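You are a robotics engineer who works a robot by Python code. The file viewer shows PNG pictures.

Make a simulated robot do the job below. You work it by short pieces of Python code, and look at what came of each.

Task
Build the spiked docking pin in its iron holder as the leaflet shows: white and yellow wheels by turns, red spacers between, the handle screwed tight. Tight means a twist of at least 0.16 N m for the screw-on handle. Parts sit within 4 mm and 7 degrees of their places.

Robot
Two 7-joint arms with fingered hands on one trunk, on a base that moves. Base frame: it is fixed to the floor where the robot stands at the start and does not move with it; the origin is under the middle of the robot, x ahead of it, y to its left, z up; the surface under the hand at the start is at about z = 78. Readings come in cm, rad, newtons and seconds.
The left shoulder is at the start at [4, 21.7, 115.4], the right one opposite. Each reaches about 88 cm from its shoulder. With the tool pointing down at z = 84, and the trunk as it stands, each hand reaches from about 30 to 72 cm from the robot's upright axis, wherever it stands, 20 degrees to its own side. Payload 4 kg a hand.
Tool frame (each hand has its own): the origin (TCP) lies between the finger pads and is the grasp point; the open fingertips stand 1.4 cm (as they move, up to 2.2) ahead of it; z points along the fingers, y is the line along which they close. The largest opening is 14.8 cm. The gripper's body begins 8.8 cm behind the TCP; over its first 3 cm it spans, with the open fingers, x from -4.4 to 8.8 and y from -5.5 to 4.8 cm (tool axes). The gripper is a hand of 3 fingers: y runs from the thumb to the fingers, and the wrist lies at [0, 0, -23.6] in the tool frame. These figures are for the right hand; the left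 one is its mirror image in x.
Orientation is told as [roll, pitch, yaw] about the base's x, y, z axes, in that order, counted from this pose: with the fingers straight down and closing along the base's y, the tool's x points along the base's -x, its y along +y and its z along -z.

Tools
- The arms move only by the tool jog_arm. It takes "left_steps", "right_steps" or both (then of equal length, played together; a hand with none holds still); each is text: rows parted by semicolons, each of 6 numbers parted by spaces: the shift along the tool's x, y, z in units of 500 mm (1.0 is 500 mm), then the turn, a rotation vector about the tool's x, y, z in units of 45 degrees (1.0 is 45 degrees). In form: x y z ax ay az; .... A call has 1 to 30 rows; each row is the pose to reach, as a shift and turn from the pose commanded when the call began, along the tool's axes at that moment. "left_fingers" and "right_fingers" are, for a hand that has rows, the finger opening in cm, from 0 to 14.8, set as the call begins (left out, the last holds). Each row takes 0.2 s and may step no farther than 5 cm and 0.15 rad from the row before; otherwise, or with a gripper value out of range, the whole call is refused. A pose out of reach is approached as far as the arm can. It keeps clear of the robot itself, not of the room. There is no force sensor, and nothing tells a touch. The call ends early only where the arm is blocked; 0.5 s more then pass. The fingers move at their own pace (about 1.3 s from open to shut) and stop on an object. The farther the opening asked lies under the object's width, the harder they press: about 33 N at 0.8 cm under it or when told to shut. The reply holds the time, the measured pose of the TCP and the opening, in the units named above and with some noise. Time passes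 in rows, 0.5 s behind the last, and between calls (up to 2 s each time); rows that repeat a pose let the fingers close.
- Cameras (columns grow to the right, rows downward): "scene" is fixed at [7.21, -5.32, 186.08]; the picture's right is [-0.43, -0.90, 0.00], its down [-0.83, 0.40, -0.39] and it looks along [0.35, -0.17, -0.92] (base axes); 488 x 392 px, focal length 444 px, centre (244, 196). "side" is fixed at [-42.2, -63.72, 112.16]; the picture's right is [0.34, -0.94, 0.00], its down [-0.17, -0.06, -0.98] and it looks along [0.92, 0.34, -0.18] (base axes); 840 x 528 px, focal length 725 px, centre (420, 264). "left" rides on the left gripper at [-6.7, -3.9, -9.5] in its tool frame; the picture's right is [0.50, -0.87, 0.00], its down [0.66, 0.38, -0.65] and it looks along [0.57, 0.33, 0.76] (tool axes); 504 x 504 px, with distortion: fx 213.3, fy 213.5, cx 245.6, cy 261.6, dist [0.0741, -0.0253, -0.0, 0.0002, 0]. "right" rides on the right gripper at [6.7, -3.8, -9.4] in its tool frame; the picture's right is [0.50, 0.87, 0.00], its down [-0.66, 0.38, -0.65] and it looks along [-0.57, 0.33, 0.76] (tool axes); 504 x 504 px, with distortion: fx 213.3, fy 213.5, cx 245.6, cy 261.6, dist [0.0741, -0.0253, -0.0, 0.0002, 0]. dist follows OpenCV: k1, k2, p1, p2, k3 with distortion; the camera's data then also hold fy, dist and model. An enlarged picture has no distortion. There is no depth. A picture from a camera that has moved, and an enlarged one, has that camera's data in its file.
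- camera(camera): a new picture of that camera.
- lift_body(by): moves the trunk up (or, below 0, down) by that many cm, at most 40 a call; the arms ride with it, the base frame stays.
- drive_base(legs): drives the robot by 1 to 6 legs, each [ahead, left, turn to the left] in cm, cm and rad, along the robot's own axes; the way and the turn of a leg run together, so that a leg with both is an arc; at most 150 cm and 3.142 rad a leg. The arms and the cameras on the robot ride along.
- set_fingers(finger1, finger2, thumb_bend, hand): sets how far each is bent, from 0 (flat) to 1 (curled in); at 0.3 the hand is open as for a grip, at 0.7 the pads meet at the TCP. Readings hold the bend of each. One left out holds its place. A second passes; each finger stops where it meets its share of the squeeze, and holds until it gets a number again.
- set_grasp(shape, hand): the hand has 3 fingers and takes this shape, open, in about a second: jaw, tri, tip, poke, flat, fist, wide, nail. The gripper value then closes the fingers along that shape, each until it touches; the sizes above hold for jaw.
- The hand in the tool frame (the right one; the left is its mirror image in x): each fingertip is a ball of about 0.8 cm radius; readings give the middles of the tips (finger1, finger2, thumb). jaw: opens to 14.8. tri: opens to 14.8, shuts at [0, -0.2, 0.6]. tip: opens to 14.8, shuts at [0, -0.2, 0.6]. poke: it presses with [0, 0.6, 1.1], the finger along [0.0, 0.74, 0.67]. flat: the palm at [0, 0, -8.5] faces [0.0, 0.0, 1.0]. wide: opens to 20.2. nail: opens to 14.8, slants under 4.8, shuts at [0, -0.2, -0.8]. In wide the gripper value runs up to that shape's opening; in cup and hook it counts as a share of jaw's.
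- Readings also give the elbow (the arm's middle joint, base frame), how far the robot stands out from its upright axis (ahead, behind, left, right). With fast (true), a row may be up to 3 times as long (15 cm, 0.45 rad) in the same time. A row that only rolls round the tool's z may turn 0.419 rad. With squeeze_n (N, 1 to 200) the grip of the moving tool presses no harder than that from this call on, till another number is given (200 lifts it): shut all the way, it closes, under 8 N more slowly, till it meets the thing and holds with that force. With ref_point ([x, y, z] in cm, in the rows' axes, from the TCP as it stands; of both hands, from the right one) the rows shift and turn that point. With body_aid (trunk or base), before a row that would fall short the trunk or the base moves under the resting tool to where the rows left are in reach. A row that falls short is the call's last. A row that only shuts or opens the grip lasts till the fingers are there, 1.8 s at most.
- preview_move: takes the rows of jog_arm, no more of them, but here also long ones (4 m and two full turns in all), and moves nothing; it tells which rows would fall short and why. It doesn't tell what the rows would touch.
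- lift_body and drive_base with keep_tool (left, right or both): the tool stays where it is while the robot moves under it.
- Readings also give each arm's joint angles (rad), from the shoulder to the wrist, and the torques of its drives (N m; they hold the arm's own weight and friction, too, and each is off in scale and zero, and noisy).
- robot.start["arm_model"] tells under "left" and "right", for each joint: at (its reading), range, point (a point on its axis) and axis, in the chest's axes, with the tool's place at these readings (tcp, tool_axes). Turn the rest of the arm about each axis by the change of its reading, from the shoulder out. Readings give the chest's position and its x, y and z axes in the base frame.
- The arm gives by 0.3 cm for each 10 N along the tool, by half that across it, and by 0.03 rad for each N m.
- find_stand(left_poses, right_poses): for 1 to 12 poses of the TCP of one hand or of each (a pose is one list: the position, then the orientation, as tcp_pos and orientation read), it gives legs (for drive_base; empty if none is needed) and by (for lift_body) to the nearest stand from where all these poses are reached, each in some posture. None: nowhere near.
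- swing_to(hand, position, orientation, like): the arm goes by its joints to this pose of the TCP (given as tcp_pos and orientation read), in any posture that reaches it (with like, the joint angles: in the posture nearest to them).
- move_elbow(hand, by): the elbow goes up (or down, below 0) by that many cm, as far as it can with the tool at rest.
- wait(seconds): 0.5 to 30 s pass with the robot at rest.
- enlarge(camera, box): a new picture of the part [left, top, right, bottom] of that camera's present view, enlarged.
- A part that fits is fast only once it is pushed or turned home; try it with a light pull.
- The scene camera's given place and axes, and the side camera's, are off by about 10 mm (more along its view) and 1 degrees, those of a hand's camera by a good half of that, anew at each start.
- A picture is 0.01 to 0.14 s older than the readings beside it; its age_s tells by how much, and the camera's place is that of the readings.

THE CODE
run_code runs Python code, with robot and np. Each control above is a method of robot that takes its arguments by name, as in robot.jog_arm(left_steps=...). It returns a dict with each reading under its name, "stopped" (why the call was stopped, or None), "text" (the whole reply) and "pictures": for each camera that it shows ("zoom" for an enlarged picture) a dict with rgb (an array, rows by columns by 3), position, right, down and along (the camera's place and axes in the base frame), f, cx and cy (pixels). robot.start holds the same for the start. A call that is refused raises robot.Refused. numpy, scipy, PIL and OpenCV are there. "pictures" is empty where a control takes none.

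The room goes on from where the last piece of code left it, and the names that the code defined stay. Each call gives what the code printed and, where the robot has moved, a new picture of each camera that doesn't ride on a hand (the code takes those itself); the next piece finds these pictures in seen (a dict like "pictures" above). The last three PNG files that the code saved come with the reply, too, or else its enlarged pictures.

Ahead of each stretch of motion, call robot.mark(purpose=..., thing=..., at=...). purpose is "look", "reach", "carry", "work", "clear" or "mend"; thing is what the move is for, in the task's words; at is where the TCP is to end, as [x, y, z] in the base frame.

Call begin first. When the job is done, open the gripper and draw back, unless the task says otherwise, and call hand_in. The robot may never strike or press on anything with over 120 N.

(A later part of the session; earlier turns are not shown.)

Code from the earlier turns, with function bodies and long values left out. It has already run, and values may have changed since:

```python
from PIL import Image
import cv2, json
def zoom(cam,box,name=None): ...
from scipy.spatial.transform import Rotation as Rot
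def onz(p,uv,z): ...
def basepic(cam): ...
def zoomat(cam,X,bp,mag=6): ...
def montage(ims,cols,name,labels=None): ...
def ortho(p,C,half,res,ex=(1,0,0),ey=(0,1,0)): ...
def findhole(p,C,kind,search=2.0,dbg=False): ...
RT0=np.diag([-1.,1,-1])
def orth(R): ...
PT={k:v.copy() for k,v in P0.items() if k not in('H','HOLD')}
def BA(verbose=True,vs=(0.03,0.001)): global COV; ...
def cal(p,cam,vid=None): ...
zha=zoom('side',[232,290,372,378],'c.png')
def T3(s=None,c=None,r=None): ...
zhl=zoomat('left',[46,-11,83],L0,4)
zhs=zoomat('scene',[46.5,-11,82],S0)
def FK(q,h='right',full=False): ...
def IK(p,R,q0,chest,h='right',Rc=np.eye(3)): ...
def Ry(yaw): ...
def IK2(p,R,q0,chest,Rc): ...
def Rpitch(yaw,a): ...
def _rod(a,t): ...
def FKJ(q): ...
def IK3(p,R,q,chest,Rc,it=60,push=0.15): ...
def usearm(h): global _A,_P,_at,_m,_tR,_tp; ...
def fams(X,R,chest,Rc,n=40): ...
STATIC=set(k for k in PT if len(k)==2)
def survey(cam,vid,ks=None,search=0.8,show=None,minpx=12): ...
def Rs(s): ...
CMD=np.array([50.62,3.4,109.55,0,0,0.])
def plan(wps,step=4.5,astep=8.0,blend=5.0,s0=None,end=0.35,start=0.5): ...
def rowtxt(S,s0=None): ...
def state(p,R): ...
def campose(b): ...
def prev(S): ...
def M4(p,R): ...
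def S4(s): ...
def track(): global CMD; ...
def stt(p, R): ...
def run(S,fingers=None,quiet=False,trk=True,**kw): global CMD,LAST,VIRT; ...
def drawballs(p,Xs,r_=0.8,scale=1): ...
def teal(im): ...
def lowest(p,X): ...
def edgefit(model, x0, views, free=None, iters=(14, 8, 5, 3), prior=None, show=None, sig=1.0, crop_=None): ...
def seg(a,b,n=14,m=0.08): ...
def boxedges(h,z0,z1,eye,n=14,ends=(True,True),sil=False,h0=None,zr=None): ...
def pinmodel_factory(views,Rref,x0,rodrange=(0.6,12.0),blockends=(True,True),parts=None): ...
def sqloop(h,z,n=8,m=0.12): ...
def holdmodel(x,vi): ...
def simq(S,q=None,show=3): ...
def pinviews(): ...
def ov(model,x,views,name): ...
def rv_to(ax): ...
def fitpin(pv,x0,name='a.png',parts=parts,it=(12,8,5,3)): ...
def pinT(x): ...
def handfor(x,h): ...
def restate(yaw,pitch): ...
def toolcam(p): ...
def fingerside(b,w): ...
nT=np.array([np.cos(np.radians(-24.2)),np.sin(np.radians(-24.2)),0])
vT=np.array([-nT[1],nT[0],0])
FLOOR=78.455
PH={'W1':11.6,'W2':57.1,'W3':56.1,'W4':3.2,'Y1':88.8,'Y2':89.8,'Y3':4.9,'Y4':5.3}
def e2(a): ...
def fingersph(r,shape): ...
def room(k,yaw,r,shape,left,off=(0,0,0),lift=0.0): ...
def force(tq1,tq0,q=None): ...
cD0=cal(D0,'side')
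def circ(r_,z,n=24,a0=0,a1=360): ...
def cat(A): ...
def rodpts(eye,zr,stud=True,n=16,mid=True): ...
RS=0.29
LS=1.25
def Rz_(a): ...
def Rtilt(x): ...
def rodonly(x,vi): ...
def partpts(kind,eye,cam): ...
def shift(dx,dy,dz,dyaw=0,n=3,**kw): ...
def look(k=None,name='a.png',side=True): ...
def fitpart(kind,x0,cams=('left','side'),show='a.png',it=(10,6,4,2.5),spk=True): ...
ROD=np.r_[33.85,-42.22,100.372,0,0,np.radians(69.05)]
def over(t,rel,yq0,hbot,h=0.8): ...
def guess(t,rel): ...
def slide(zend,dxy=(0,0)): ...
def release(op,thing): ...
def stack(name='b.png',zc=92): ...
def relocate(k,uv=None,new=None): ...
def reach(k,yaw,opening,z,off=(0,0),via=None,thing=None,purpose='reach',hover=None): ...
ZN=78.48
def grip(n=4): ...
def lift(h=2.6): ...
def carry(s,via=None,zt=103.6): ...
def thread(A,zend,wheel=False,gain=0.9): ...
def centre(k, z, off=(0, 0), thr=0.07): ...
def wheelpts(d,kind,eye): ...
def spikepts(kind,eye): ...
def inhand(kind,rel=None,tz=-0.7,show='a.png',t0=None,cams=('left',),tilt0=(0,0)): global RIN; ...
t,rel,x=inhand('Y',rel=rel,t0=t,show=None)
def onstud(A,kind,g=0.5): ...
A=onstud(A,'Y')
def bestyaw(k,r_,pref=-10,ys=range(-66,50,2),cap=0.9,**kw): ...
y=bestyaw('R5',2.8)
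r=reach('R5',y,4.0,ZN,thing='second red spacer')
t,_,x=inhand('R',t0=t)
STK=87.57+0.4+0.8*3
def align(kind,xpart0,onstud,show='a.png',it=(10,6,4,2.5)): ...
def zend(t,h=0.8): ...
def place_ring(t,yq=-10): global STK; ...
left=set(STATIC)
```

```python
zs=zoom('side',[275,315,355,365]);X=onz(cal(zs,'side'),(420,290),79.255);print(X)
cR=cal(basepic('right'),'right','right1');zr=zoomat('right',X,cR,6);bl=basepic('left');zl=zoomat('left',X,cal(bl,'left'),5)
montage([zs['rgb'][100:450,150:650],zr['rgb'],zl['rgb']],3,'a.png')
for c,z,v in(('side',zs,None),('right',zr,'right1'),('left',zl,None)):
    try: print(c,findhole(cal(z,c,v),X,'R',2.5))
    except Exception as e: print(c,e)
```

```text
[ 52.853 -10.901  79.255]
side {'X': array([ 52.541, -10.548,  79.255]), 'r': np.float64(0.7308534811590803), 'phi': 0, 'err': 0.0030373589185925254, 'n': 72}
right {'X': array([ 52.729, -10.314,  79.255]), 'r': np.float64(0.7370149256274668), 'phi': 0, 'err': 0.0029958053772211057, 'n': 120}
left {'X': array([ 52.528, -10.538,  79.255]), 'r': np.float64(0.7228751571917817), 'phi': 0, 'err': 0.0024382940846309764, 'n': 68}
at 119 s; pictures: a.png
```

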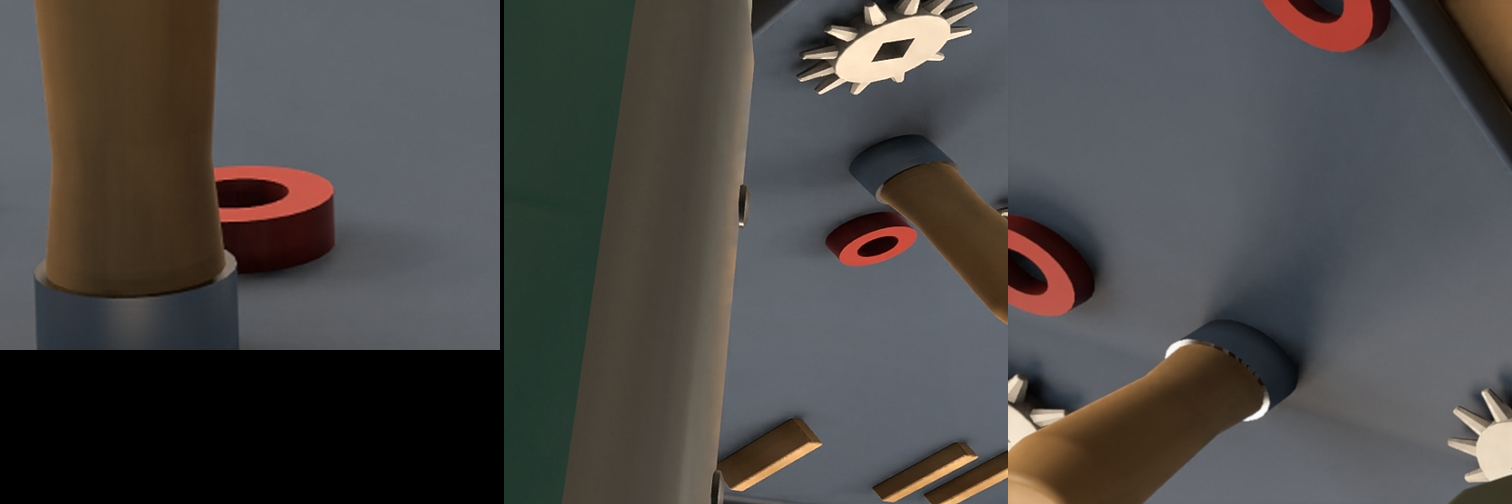

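```python
PT['R5b']=np.array([52.535,-10.543,79.255])
ch=cal(zha,'side');chs=cal(zhs,'scene');chl=cal(zhl,'left','left0')
# handle: ferrule rings give the axis; silhouette gives the profile
def hm(x,vi):
    az=np.degrees(np.arctan2(*([ch,chs,chl][vi]['position']-[x[0],x[1],80])[1::-1]))
    P,T=cat([circ(x[2],FLOOR,20,az-75,az+80),circ(x[2],x[3],20,az-85,az+90)]);return P+[x[0],x[1],0],T
xH,e=edgefit(hm,[47.15,-11.8,1.4,79.85],[ch,chs,chl],iters=(10,6,3,2));print(xH,e);HP=xH[:2]
v=np.r_[HP-ch['position'][:2],0];v/=np.linalg.norm(v);ex=np.cross(v,[0,0,1])
im,n=ortho(ch,[*HP,83],5,0.02,ex=ex,ey=(0,0,1));im=im[:,150:350].copy()
for z in range(79,88): cv2.line(im,(0,int(n-(z-83)/.02)),(12,int(n-(z-83)/.02)),(0,255,0));cv2.putText(im,str(z),(14,int(n-(z-83)/.02)+4),0,0.35,(0,255,0))
Image.fromarray(im).save('a.png')
SHC=np.array([67.05,-30.4,0])
def handsph(s,r_,shape='nail'):
    F=fingersph(r_,shape);low=0.05 if shape=='nail' else 1.7;F[:,1]-=low;k=F[-1];L=[f for f in F]+[k+(np.array([4.0,8.6,1.1])-k)*a for a in(0.33,0.66,1)]+[[3.6,10.5,1.7],[3.2,12.5,1.7]]
    P=[(e2(a)*f[0]+[0,0,f[1]],f[2]) for a in(30,150,270) for f in L]+[(e2(a)*rr+[0,0,z],1.7) for a,rr in((90,2.6),(210,2.6),(330,2.6),(60,2.9),(120,2.9),(180,2.9),(240,2.9),(300,2.9),(0,2.9)) for z in(10.5,12.5)]+[(e2(-30)*8.4+[0,0,11.5],2.2),(e2(-30)*6+[0,0,14],1.5),(np.array([0,0,17.]),3.3),(np.array([0,0,23.]),5)]
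    X=np.array([p for p,_ in P]);return s[:3]+X@(Rs(s)@RT0.T).T,np.array([q for _,q in P])
def clear(S,r_,shape='nail',handle=True):
    S=np.atleast_2d(S);D=[a+(b-a)*t for a,b in zip(S[:-1],S[1:]) for t in(0,.33,.66)]+[S[-1]];out={'handle':9,'shelf':9,'leaflet':9}
    for s in D:
        X,rad=handsph(s,r_,shape)
        out['handle']=min(out['handle'],(np.hypot(np.clip(np.linalg.norm(X[:,:2]-HP,axis=1)-1.35,0,None),np.clip(X[:,2]-87.0,0,None))-rad).min())
        u=(X-SHC)@nT;v=(X-SHC)@vT
        out['shelf']=min(out['shelf'],(np.linalg.norm(np.clip(np.c_[-u,v,X[:,2]-89.85],0,None),axis=1)-rad).min())
        du=(1.0+np.clip(X[:,2]-90,0,None)*0.3-u)*0.95
        out['leaflet']=min(out['leaflet'],(np.linalg.norm(np.clip(np.c_[du,v+2.4,X[:,2]-116],0,None),axis=1)-rad).min())
    return {k:round(float(v),2) for k,v in out.items()}
def reachplan(P,yaw,z,via=None,vert=10,tilt=(0,0)):
    d=P-CMD[:2];u=d/np.linalg.norm(d);y0=CMD[3];zu=max(103.4,CMD[2]+1.5)
    w=[[CMD[0],CMD[1],zu+0.6,y0],[*(CMD[:2]+u*7),zu+0.2,y0+(yaw-y0)*0.12]]+(via or [])+[[*P,z+vert,yaw,*tilt],[*P,z,yaw,*tilt]]
    return plan(w,blend=[2.2,3.5]+[6]*len(via or [])+[5.5],step=4.4,end=0.12)
for y in(-30,-17,-5):
    print(y,room('R5b',y,2.85,'nail',left),clear(reachplan(PT['R5b'][:2]+[0.25,0.06],y,ZN,vert=14),2.85))
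```

```text
[ 47.172 -11.876   1.4    79.854] 0.16952371693543494
-30 (np.float64(0.35520343381604236), 'W3') {'handle': 0.94, 'shelf': 9.0, 'leaflet': 9.0}
-17 (np.float64(1.0150786817891462), 'W3') {'handle': 1.0, 'shelf': 9.0, 'leaflet': 9.0}
-5 (np.float64(1.7683561066759599), 'handle') {'handle': 1.0, 'shelf': 9.0, 'leaflet': 9.0}
at 119 s; pictures: a.png
```

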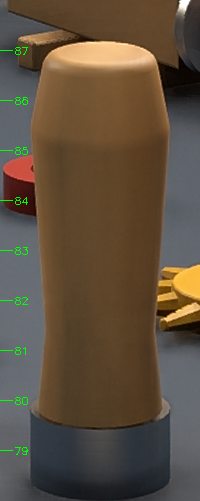

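```python
def reach(k,yaw,opening,z,off=(0,0),via=None,thing=None,purpose='reach',vert=10,tilt=(0,0),minclear=0.4):
    P=PT[k][:2]+off;S=reachplan(P,yaw,z,via,vert,tilt);c=clear(S,(opening or 5.1)/2+0.8);print(c);assert min(c.values())>minclear
    robot.mark(purpose=purpose,thing=thing or k,at=[float(P[0]),float(P[1]),z]);return run(S,fingers=opening)
def grip(op,n=4,rows=3):
    r=run([CMD],fingers=op,squeeze_n=n,trk=False,quiet=True);print('w',r['left_gripper_width'],r['left_fingertips'],r['time_s']);return r
r=reach('R5b',-12,4.1,ZN,off=(0.12,0.03),thing='second red spacer (fell on the tray)',purpose='mend',vert=14);print(r['left_fingertips'])
t,_,x=inhand('R',show=None)
assert np.linalg.norm(t[:2])<0.5 and -0.95<t[2]<-0.6
grip(1.9);t,_,x=inhand('R',t0=t,show='b.png');look(None,'c.png')
```

```text
{'handle': 0.92, 'shelf': 9.0, 'leaflet': 9.0}
t 122.0 cmd [ 52.65 -10.51  78.48 -12.     0.     0.  ] err [0.19 0.16 0.11 0.01 0.06 0.25] camerr [ 0.33  0.09  0.06  0.   -0.07  0.35] 
  w 4.0 q [ 1.5   1.13 -1.91  1.85 -2.12  1.41 -0.71] chest z 115.09
[[-2.41, 1.34, -0.83], [2.55, 1.33, -0.75], [0.03, -2.93, -0.87]]
top centre [ 52.695 -10.441  79.294] in tool [ 0.28 -0.08 -0.75] tilt [0.1 0.3] yaw-hand 89.6 cam [-0. -0. -0.] e 0.20
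w 2.58 [[-1.68, 0.99, -0.88], [1.71, 1.03, -0.9], [-0.01, -2.27, -0.83]] 122.8
top centre [ 52.852 -10.555  79.306] in tool [ 0.1  -0.17 -0.78] tilt [0.2 0.2] yaw-hand 89.7 cam [-0.  0. -0.] e 0.20
at 123 s; pictures: scene, side, b.png, c.png
```

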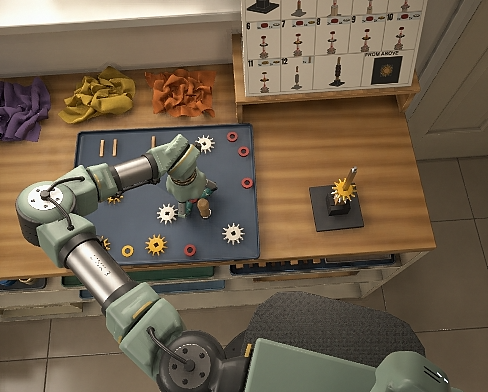

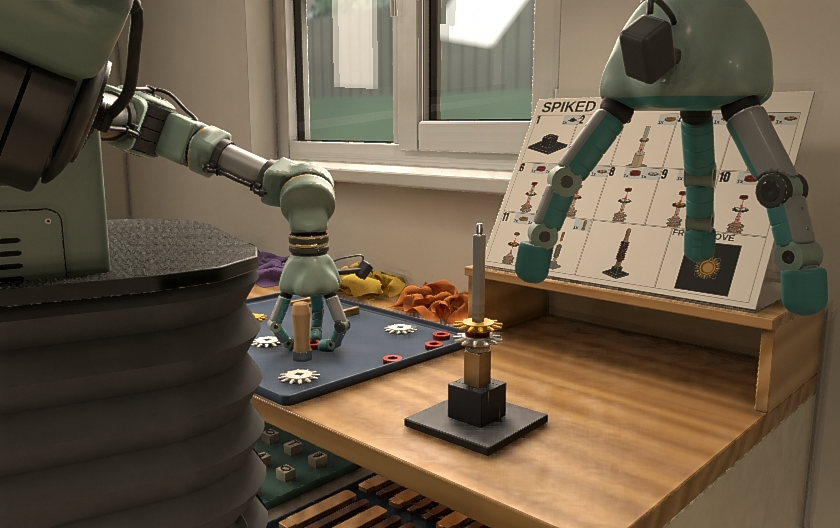

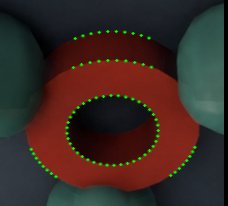

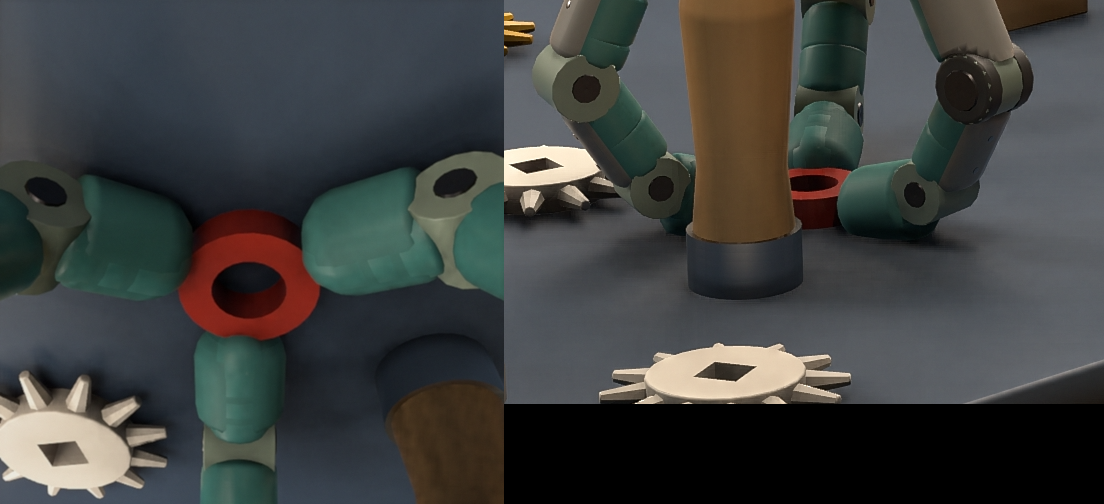

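```python
robot.mark(purpose='carry',thing='second red spacer onto the pin',at=[34.0,-42.0,94.2])
r=run(plan([[CMD[0],CMD[1],86,CMD[3]],[CMD[0]-0.6,CMD[1]-2.5,90,CMD[3]]],blend=2,step=3,start=0.2));print(r['left_fingertips'])
t,_,x=inhand('R',t0=t)
```

```text
t 124.7 cmd [ 52.06 -13.    90.   -12.01   0.     0.  ] err [ 0.04 -0.15  0.07  0.    0.    0.26] camerr [ 0.14 -0.11 -0.08  0.04 -0.04  0.28] 
  w 2.44 q [ 1.76  1.11 -1.88  1.92 -2.06  1.7  -0.78] chest z 115.14
[[-1.61, 0.91, -0.81], [1.64, 0.9, -0.76], [-0.01, -2.27, -0.83]]
top centre [ 52.003 -13.318  90.653] in tool [ 0.15 -0.23 -0.73] tilt [ 1.2 -0.6] yaw-hand 89.7 cam [-0. -0. -0.] e 0.16
at 125 s; pictures: scene, side, a.png
```

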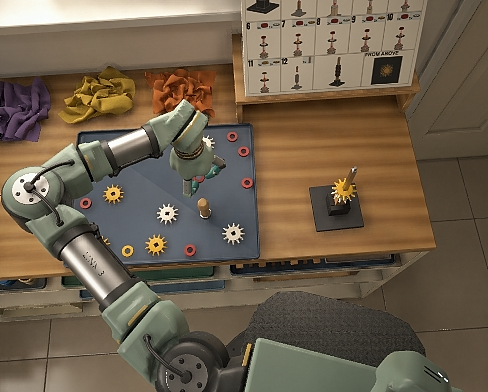

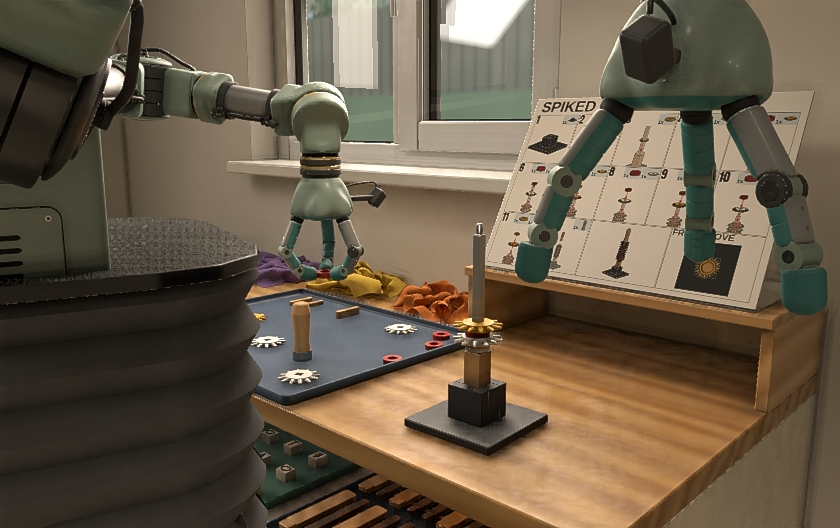

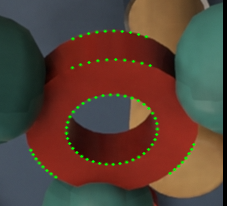

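```python
r=run(plan([[45,-24,96.5,-11]],step=4,start=0.4));print(r['left_fingertips'],r['left_bend'])
t,_,x=inhand('R',t0=t,cams=('left','side'))
```

```text
t 127.1 cmd [ 45.  -24.   96.5 -11.    0.    0. ] err [ 0.08  0.11 -0.06  0.17 -0.03 -0.12] camerr [ 0.18  0.    0.05  0.14 -0.03 -0.11] 
  w 2.41 q [ 1.84  0.82 -1.78  1.94 -1.97  1.8  -0.52] chest z 115.09
[[-1.61, 0.91, -0.81], [1.57, 0.83, -0.76], [-0.01, -2.27, -0.83]] [0.7, 0.7, 0.55]
top centre [ 45.016 -24.332  97.224] in tool [ 0.14 -0.27 -0.73] tilt [ 1.9 -0.3] yaw-hand 0.1 cam [-0.02  0.09  0.05] e 0.28
at 127 s; pictures: scene, side, a.png
```

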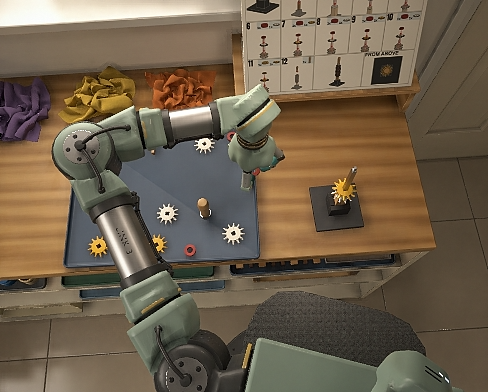

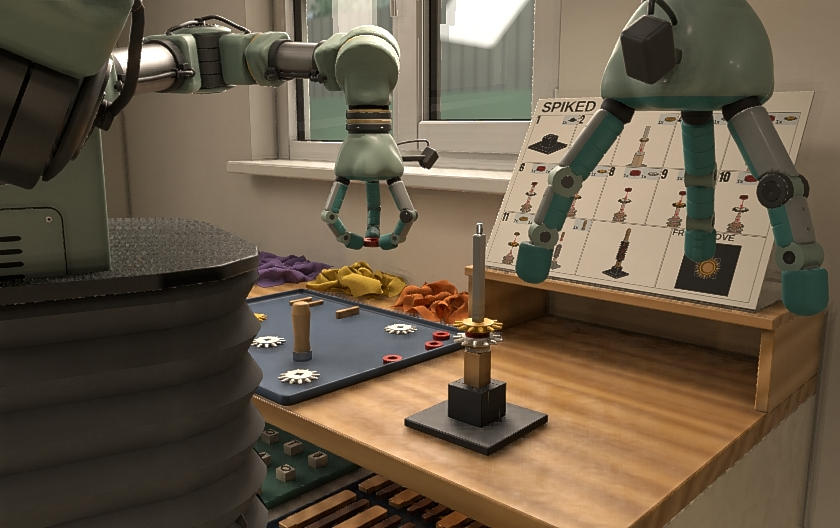

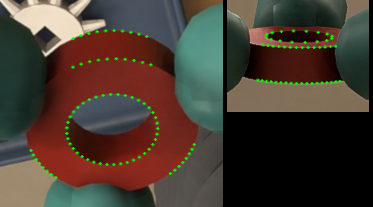

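```python
place_ring(t);release(5.05,'second red spacer');STATIC.discard('R5');left=set(STATIC);stack()
```

```text
t 129.8 cmd [ 34.19 -41.8  100.75 -10.     0.     0.  ] err [ 0.03 -0.04 -0.08 -0.11 -0.27 -0.03] camerr [ 0.12 -0.21 -0.12  0.04 -0.17 -0.08] 
  w 2.41 q [ 1.85  0.26 -1.68  1.59 -1.9   1.86 -0.32] chest z 115.14
top centre [ 34.14  -42.274 101.377] in tool [ 0.12 -0.28 -0.75] tilt [ 1.6 -0.3] yaw-hand 0.1 cam [-0.  0.  0.] e 0.16
part-rod xy [0.209 0.008] top above shoulder 1.06 tilt [ 1.7 -0.7] dyaw 10.8 | rod [ 33.894 -42.212 100.382] [ 0.02 -0.03 69.24] cam [ 0.05 -0.07 -0.04] e 0.25
t 132.0 cmd [ 34.   -41.82  94.2   -9.99  -0.    -0.01] err [-0.09 -0.14 -0.09 -0.11 -0.27 -0.04] camerr [ 0.01 -0.05 -0.08 -0.09 -0.35 -0.04] 
  w 2.4 q [ 1.73  0.27 -1.72  1.63 -1.97  1.76 -0.24] chest z 115.14
top centre [ 33.873 -42.098  94.875] in tool [ 0.09 -0.25 -0.76] tilt [-0.3  1.5] yaw-hand 0.0 cam [ 0. -0. -0.] e 0.18
at 133 s; pictures: scene, side, a.png, b.png
```

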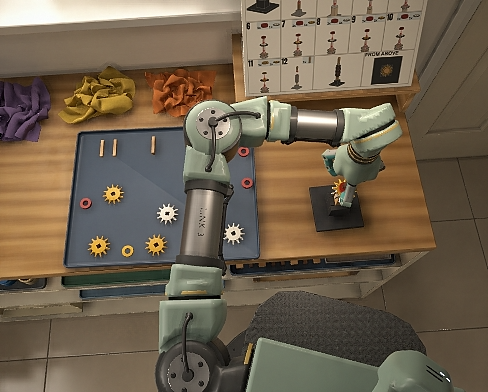

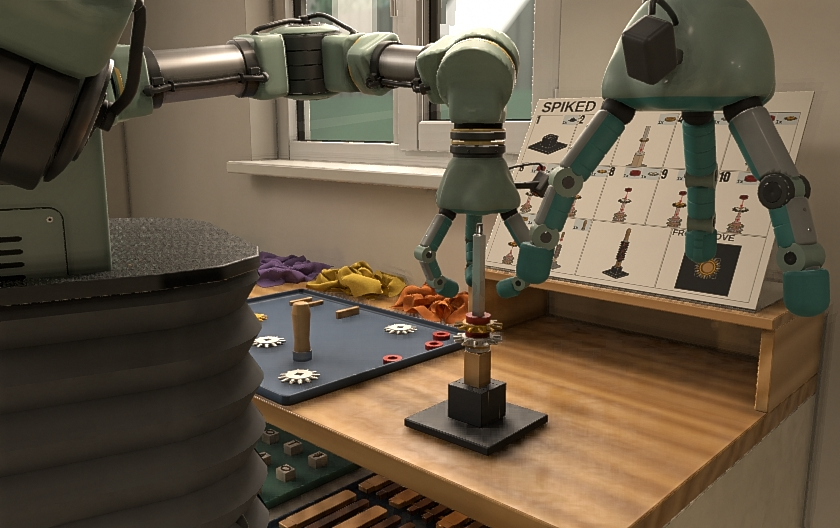

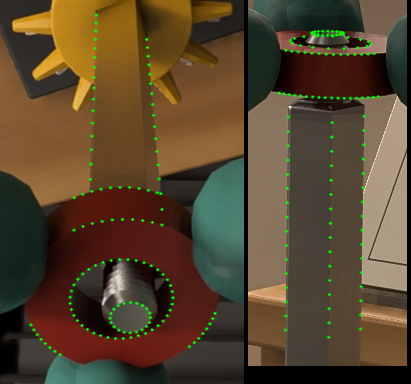

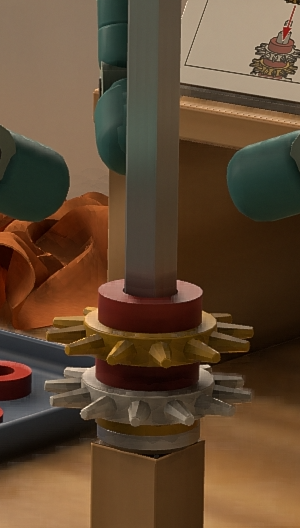

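```python
def centre(k,z,off=(0,0)):
    pc_,Rc_=campose(basepic('left'));t,rel,x=inhand(k[0],rel=(PH.get(k,0)-CMD[3]),t0=Rc_.T@(PT[k]-pc_),show=None)
    v=Rs(CMD)@t;hz=PT[k][2]-v[2];d=v[:2]+off
    print('centre: d',d.round(2),'true z %.2f cmd z %.2f'%(hz,CMD[2]))
    assert np.linalg.norm(v[:2]+off)<0.7 and abs(hz-CMD[2])<0.4
    s=CMD+[0.9*d[0],0.9*d[1],0,0,0,0];dz=z-hz
    return run([s+[0,0,dz*a,0,0,0] for a in(0.45,0.8,1)],trk=False,quiet=True)
def pick_wheel(k,yaw,thing,vert=10,via=None):
    reach(k,yaw,None,80.6,thing=thing,vert=vert-2,via=via);centre(k,78.58)
    rel=PH[k]-CMD[3];t,rel_,x=inhand(k[0],rel=rel,t0=np.array([0,0,-0.6]),show=None)
    assert np.linalg.norm(t[:2])<0.35 and -0.85<t[2]<-0.5
    grip(3.3);robot.mark(purpose='carry',thing=thing+' onto the pin',at=[34.0,-42.0,float(max(94.2,STK+0.8))])
    lift();t,rel_,x=inhand(k[0],rel=rel,t0=t);rel+=(rel_-rel+45)%90-45
    return t,rel
t,rel=pick_wheel('W1',26.6,'second white wheel')
```

```text
{'handle': 9.0, 'shelf': 2.88, 'leaflet': 4.55}
t 137.4 cmd [ 65.51 -20.04  80.6   26.6    0.     0.  ] err [-0.05  0.12  0.1   0.05 -0.1  -0.01] camerr [ 0.05  0.07 -0.01  0.04 -0.03 -0.04] 
  w 4.97 q [ 1.49  0.76 -1.82  1.09 -1.93  1.51 -0.52] chest z 115.15
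top centre [ 65.56  -19.971  79.238] in tool [ 0.   -0.    1.35] tilt [0.  0.3] yaw-hand 75.0 cam [-0.  0.  0.] e 0.23
centre: d [ 0. -0.] true z 80.61 cmd z 80.60
top centre [ 65.559 -20.065  79.445] in tool [-0.07  0.09 -0.56] tilt [-0.2  0.1] yaw-hand 75.0 cam [0. 0. 0.] e 0.23
w 3.85 [[-2.42, 1.38, -0.82], [2.39, 1.41, -0.84], [0.0, -2.78, -0.87]] 139.3
lifted w 3.86 [[-2.42, 1.38, -0.82], [2.35, 1.29, -0.78], [0.0, -2.78, -0.87]]
top centre [ 65.413 -19.895  81.719] in tool [ 0.1   0.06 -0.51] tilt [0.1 0.2] yaw-hand 74.6 cam [0. 0. 0.] e 0.25
at 140 s; pictures: scene, side, a.png
```

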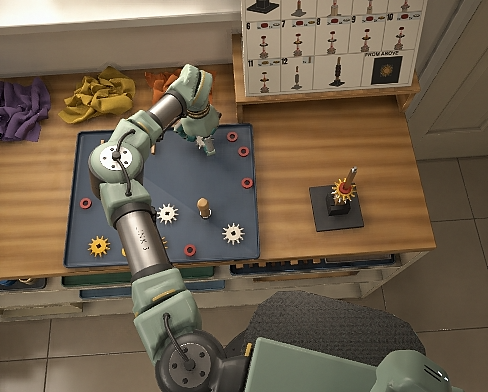

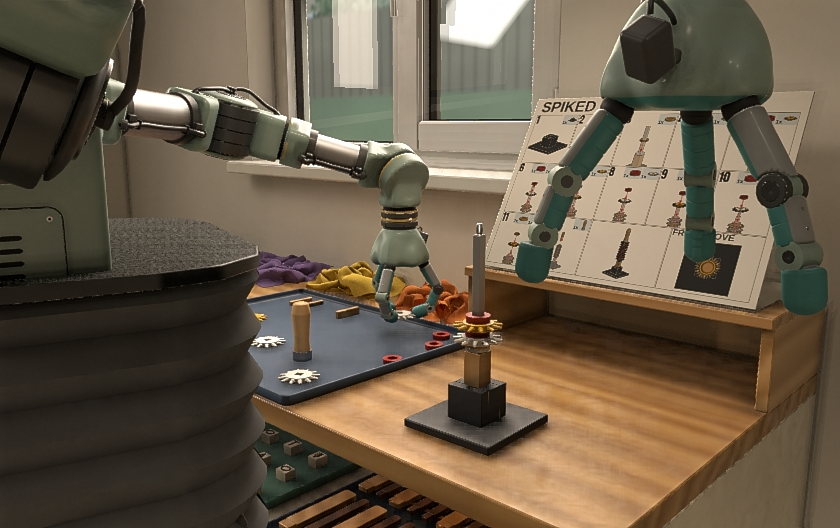

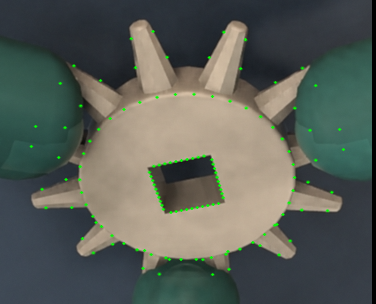

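```python
S=plan([[63.5,-20.5,86,22],[54,-24,91,10]],blend=4,step=4,start=0.4);print(clear(S,2.8));r=run(S);print(r['left_fingertips'])
t,rel,x=inhand('W',rel=rel,t0=t,cams=('left','side'))
```

```text
{'handle': 9.0, 'shelf': 2.97, 'leaflet': 5.3}
t 142.4 cmd [ 54. -24.  91.  10.   0.   0.] err [-0.07  0.   -0.03 -0.08  0.1   0.14] camerr [-0.13 -0.04  0.01 -0.07  0.15  0.02] 
  w 3.86 q [ 1.73  0.81 -1.83  1.63 -1.99  1.7  -0.4 ] chest z 115.15
[[-2.42, 1.38, -0.82], [2.35, 1.29, -0.78], [0.0, -2.78, -0.87]]
top centre [ 53.764 -24.107  91.474] in tool [ 0.11  0.06 -0.5 ] tilt [0.1 0.1] yaw-hand 74.5 cam [-0.01  0.11  0.04] e 0.22
at 142 s; pictures: scene, side, a.png
```

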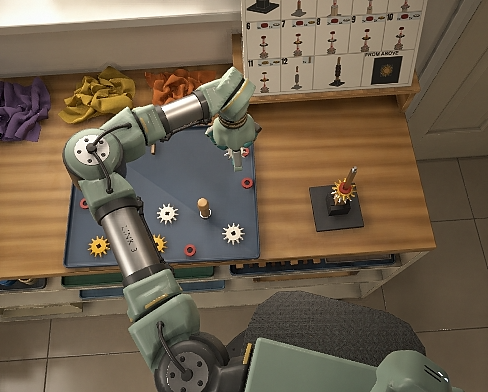

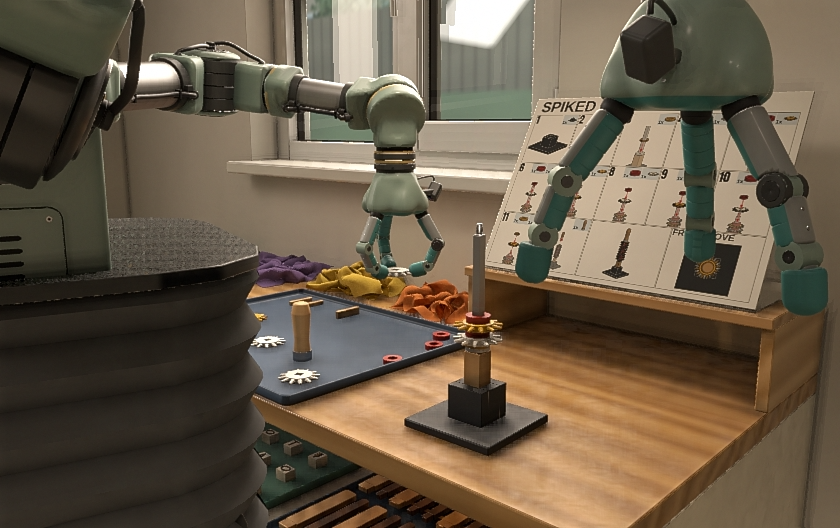

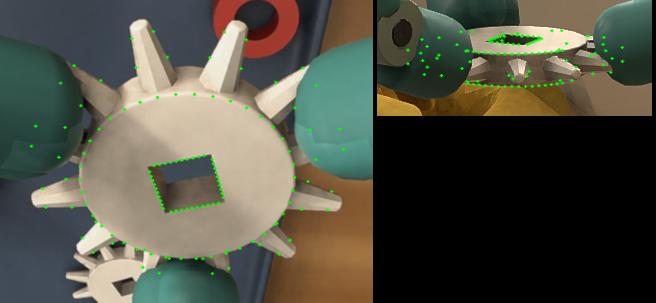

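```python
KOFF=np.array([-0.08,-0.13])
def place_wheel(kind,t,rel,yq,via=None):
    global STK
    r=carry(over(t,rel,yq,1.25+0.5),zt=104.6,via=via);assert 3.55<r['left_gripper_width']<4.5
    t,rel,x=inhand(kind,rel=rel,t0=t,show=None);A=align(kind,x[:6],False,show=None)
    assert np.linalg.norm(A['off'])<0.4 and abs(A['dyaw'])<4 and np.abs(A['tilt']).max()<3
    A=onstud(A,kind,0.75)
    assert np.linalg.norm(A['off'])<0.25 and abs(A['dyaw'])<3 and 0.8<A['h']<1.3
    r=thread(A,zend(t),wheel=True);t2,_,x=inhand(kind,rel=rel,t0=t,show=None);assert abs(t2[2]-t[2])<0.3
    STK+=0.8
place_wheel('W',t,rel,-6);release(5.2,'second white wheel');STATIC.discard('W1');left=set(STATIC);stack()
for tl in(0,5,8,11):
  for y in(-70,-60,-50,100,108,116):
    # lean the wrist away from the shelf corner
    ax=np.cross([0,0,1],e2(138));R=Rot.from_rotvec(np.radians(tl)*ax).as_matrix()@Ry(y);s=state(np.array([*PT['R1'][:2],ZN+0.04*tl]),R)
    print(tl,y,clear([s,s],2.8)['shelf'],round(room('R1',y,2.8,'nail',left)[0],2),end=' | ')
  print()
```

```text
t 145.9 cmd [ 34.06 -42.14 102.42  -5.43   0.     0.  ] err [ 0.03 -0.03  0.06 -0.17  0.07  0.1 ] camerr [ 0.18  0.04  0.04 -0.21  0.01  0.13] 
  w 3.82 q [ 1.88  0.26 -1.67  1.56 -1.88  1.88 -0.27] chest z 114.97
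top centre [ 34.154 -42.029 102.964] in tool [ 0.1   0.06 -0.51] tilt [-0.3 -0. ] yaw-hand 74.5 cam [ 0. -0. -0.] e 0.20
part-rod xy [0.19  0.056] top above shoulder 2.60 tilt [-0.4  0.1] dyaw -0.0 | rod [ 33.902 -42.208 100.361] [ 0.01 -0.08 69.35] cam [0.07 0.11 0.02] e 0.25
part-rod xy [-0.086  0.012] top above shoulder 1.01 tilt [-0.5  1. ] dyaw -0.1 | rod [ 33.884 -42.212 100.375] [-0.03 -0.05 69.14] cam [-0.    0.04  0.1 ] e 0.20
t 148.9 cmd [ 34.01 -42.21  94.2   -5.37   0.     0.02] err [-0.14 -0.01  0.   -0.14  0.07  0.04] camerr [-0.17 -0.06  0.05 -0.22  0.03  0.02] 
  w 3.82 q [ 1.74  0.26 -1.71  1.62 -1.96  1.76 -0.16] chest z 114.97
top centre [ 33.755 -42.196  94.766] in tool [ 0.09  0.06 -0.51] tilt [-0.2  0.5] yaw-hand 74.6 cam [ 0.  0. -0.] e 0.25
0 -70 -1.27 -0.8 | 0 -60 -1.81 -0.8 | 0 -50 -2.07 -0.8 | 0 100 -0.23 -0.45 | 0 108 -0.3 -0.33 | 0 116 -0.23 -0.08 | 
5 -70 -1.07 -0.8 | 5 -60 -0.65 -0.8 | 5 -50 -1.33 -0.8 | 5 100 0.68 -0.45 | 5 108 0.63 -0.33 | 5 116 0.68 -0.08 | 
8 -70 -1.07 -0.8 | 8 -60 -0.27 -0.8 | 8 -50 -0.77 -0.8 | 8 100 1.24 -0.45 | 8 108 1.19 -0.33 | 8 116 1.14 -0.08 | 
11 -70 -1.05 -0.8 | 11 -60 -0.19 -0.8 | 11 -50 -0.12 -0.8 | 11 100 1.8 -0.45 | 11 108 1.76 -0.33 | 11 116 1.39 -0.08 |
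at 150 s; pictures: scene, side, a.png, b.png
```

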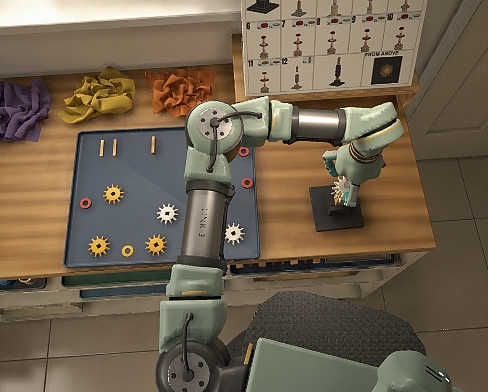

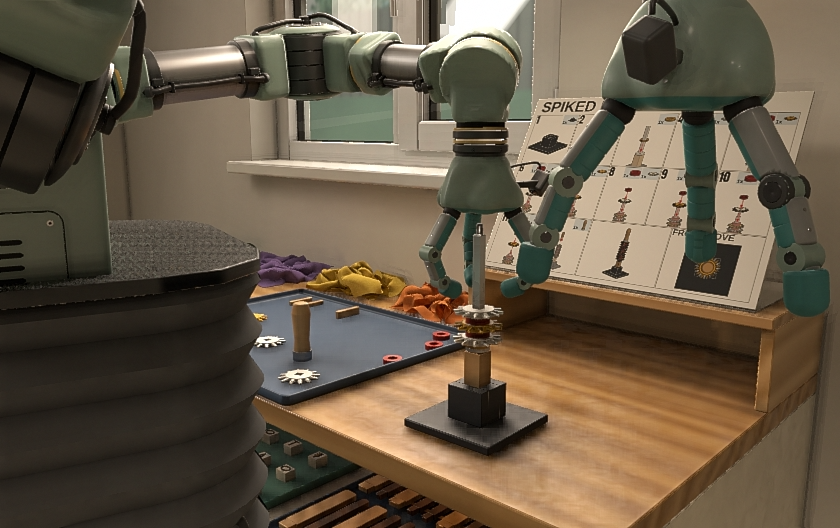

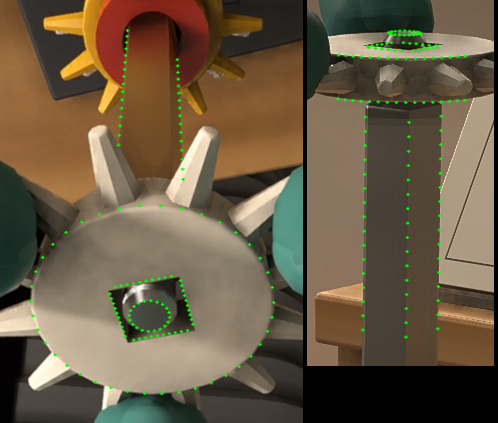

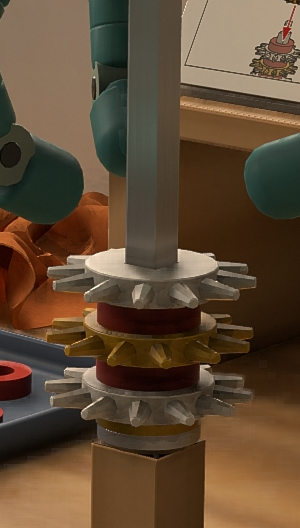

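```python
ZN=78.53
off=-0.2*vT[:2];y=bestyaw('R6',2.7,ys=range(-40,-10,2),off=np.r_[off,0])
r=reach('R6',y,3.8,80.3,off=off,thing='third red spacer',vert=8);centre('R6',ZN,off)
t,_,x=inhand('R',show=None)
assert np.linalg.norm(t[:2])<0.5 and -0.95<t[2]<-0.6
grip(2.1,3);robot.mark(purpose='carry',thing='third red spacer onto the pin',at=[34.0,-42.0,94.2])
lift();t,_,x=inhand('R',t0=t)
```

```text
R6 yaw -28 (np.float64(0.26125917788440445), 'Y2')
{'handle': 8.39, 'shelf': 9.0, 'leaflet': 9.0}
t 155.0 cmd [ 63.75  14.27  80.3  -28.     0.     0.  ] err [ 0.03 -0.12 -0.13 -0.08 -0.02  0.15] camerr [ 0.1  -0.12 -0.13 -0.04 -0.14  0.12] 
  w 3.83 q [ 1.69  1.49 -2.08  1.39 -1.88  1.4  -1.86] chest z 115.02
top centre [63.96  14.535 79.134] in tool [0.09 0.4  1.03] tilt [ 0.5 -0. ] yaw-hand 27.9 cam [-0. -0.  0.] e 0.21
centre: d [0.03 0.21] true z 80.29 cmd z 80.28
top centre [63.735 14.664 79.185] in tool [ 0.05  0.17 -0.71] tilt [0.3 0.4] yaw-hand 89.8 cam [-0. -0. -0.] e 0.30
w 2.49 [[-1.63, 0.91, -0.76], [1.71, 0.98, -0.83], [-0.08, -2.24, -0.83]] 157.5
lifted w 2.45 [[-1.63, 0.91, -0.76], [1.62, 0.84, -0.76], [0.06, -2.08, -0.82]]
top centre [63.711 14.394 82.054] in tool [ 0.08 -0.07 -0.8 ] tilt [-0.2  0.1] yaw-hand 89.8 cam [ 0.  0. -0.] e 0.13
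at 159 s; pictures: scene, side, a.png
```

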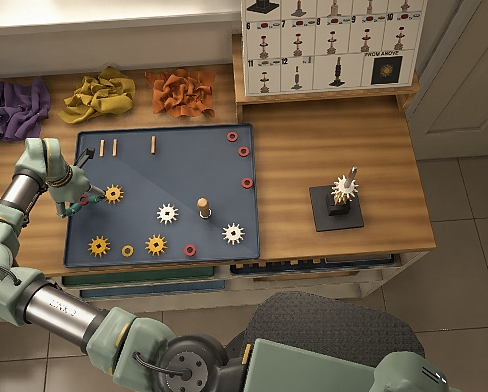

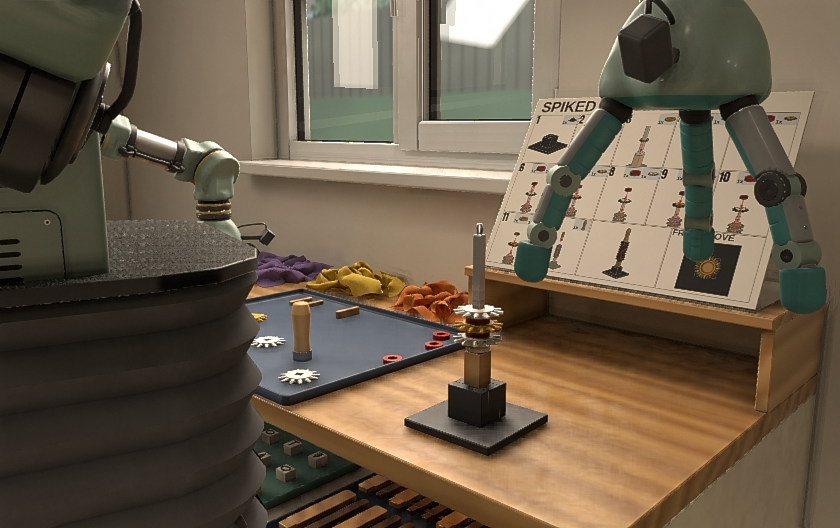

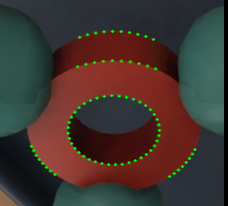

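```python
KOFF=np.array([-0.05,-0.15])
place_ring(t);release(5.05,'third red spacer');STATIC.discard('R6');left=set(STATIC);stack()
```

```text
t 164.4 cmd [ 34.02 -41.99 100.67 -10.     0.     0.  ] err [-0.15 -0.13 -0.09 -0.03  0.18 -0.2 ] camerr [-0.   -0.02 -0.    0.04  0.23 -0.25] 
  w 2.44 q [ 1.82  0.26 -1.64  1.58 -1.94  1.9  -0.34] chest z 115.11
top centre [ 33.951 -42.087 101.425] in tool [ 0.06 -0.09 -0.76] tilt [-0.7 -0.1] yaw-hand 0.2 cam [-0.  0.  0.] e 0.19
part-rod xy [0.05  0.026] top above shoulder 1.01 tilt [-0.9 -0.3] dyaw 10.6 | rod [ 33.893 -42.225 100.37 ] [ 0.03 -0.02 69.36] cam [0.03 0.09 0.08] e 0.21
t 166.4 cmd [ 33.98 -42.01  94.2  -10.01   0.01  -0.  ] err [-0.01  0.05  0.04  0.08  0.15 -0.19] camerr [ 0.06  0.06  0.15  0.2   0.13 -0.24] 
  w 2.43 q [ 1.71  0.27 -1.68  1.62 -2.    1.8  -0.26] chest z 115.11
top centre [ 33.963 -42.031  95.112] in tool [ 0.06 -0.09 -0.76] tilt [ 0.2 -0.2] yaw-hand 0.2 cam [-0.  0.  0.] e 0.11
at 168 s; pictures: scene, side, a.png, b.png
```

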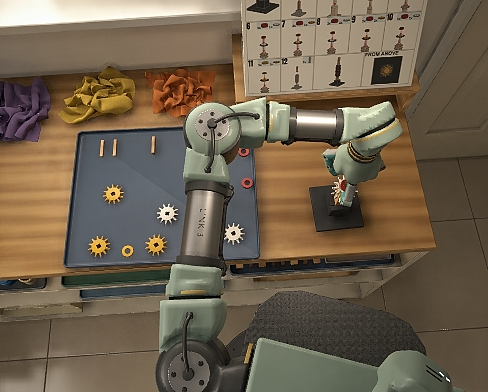

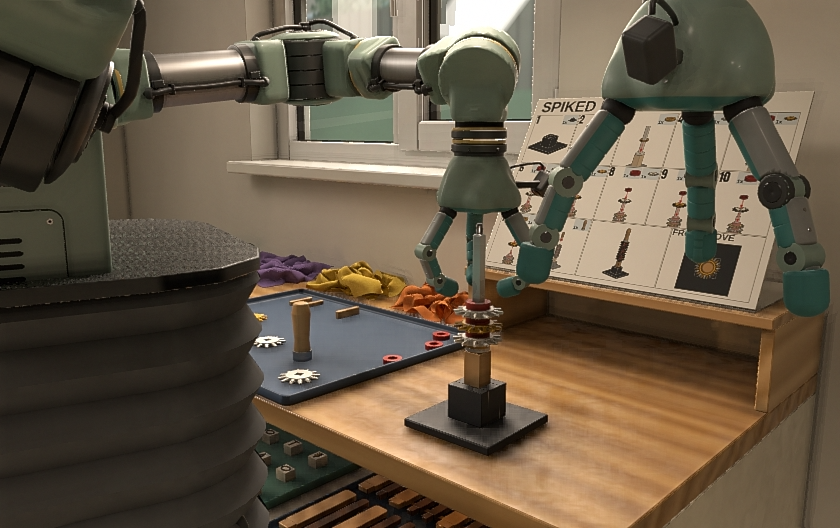

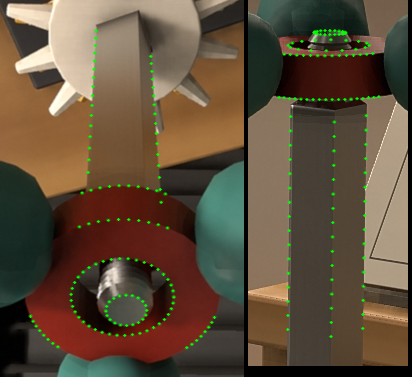

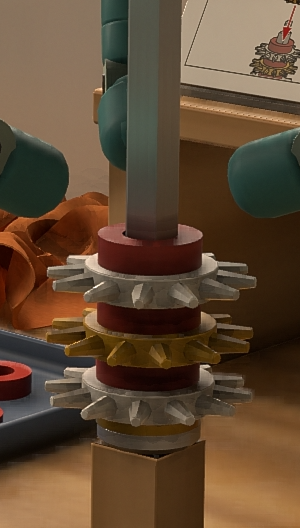

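```python
t,rel=pick_wheel('Y2',-0.2,'second yellow wheel')
assert -0.7<t[2]<-0.35 and np.linalg.norm(t[:2])<0.35
place_wheel('Y',t,rel,-21);release(5.2,'second yellow wheel');STATIC.discard('Y2');left=set(STATIC);stack()
```

```text
{'handle': 8.14, 'shelf': 9.0, 'leaflet': 9.0}
t 172.8 cmd [63.01  7.19 80.6  -0.2   0.    0.  ] err [ 0.19  0.15  0.17  0.11 -0.12 -0.09] camerr [ 0.13  0.14  0.25  0.16 -0.2  -0.14] 
  w 5.02 q [ 1.56  1.4  -1.91  1.49 -1.96  1.44 -1.2 ] chest z 115.09
top centre [63.023  7.396 79.403] in tool [0.12 0.05 1.45] tilt [0.1 0.1] yaw-hand 0.0 cam [ 0. -0. -0.] e 0.22
centre: d [-0.12  0.06] true z 80.70 cmd z 80.62
top centre [62.881  7.339 79.253] in tool [-0.03  0.02 -0.6 ] tilt [-0.2  0.4] yaw-hand 89.8 cam [ 0. -0. -0.] e 0.18
w 3.93 [[-2.51, 1.39, -0.8], [2.5, 1.43, -0.79], [-0.04, -2.89, -0.71]] 174.6
lifted w 3.77 [[-2.23, 1.18, -0.67], [2.26, 1.17, -0.7], [0.01, -2.88, -0.81]]
top centre [62.886  7.197 81.532] in tool [ 0.12 -0.07 -0.48] tilt [-1.1  0.5] yaw-hand 90.0 cam [0. 0. 0.] e 0.24
t 181.0 cmd [ 34.07 -42.03 102.44 -20.92   0.     0.  ] err [-0.04  0.15  0.05 -0.13 -0.19  0.35] camerr [ 0.05  0.04  0.15 -0.07 -0.03  0.22] 
  w 3.73 q [ 1.86  0.26 -1.63  1.57 -1.92  1.92 -0.55] chest z 114.84
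top centre [ 33.971 -42.013 103.034] in tool [ 0.13 -0.08 -0.44] tilt [-1.1  0.5] yaw-hand 89.7 cam [-0. -0. -0.] e 0.19
part-rod xy [0.011 0.076] top above shoulder 2.61 tilt [-1.6  0.9] dyaw -0.1 | rod [ 33.899 -42.222 100.362] [ 0.02 -0.02 69.44] cam [0.08 0.09 0.11] e 0.19
part-rod xy [-0.138  0.183] top above shoulder 1.00 tilt [-1.   1.4] dyaw 0.9 | rod [ 33.888 -42.225 100.372] [ 0.27 -0.93 69.32] cam [ 0.11 -0.04  0.02] e 0.22
t 184.2 cmd [ 34.2  -42.23  94.2  -21.6   -0.03   0.01] err [-0.12 -0.12 -0.18  0.02  0.02 -0.01] camerr [-0.13  0.06 -0.03  0.05 -0.06  0.02] 
  w 3.73 q [ 1.71  0.26 -1.68  1.61 -2.    1.8  -0.46] chest z 114.84
top centre [ 33.932 -42.207  94.624] in tool [ 0.12 -0.08 -0.46] tilt [-0.8  0.5] yaw-hand 89.6 cam [-0.  0. -0.] e 0.22
at 185 s; pictures: scene, side, a.png, b.png
```

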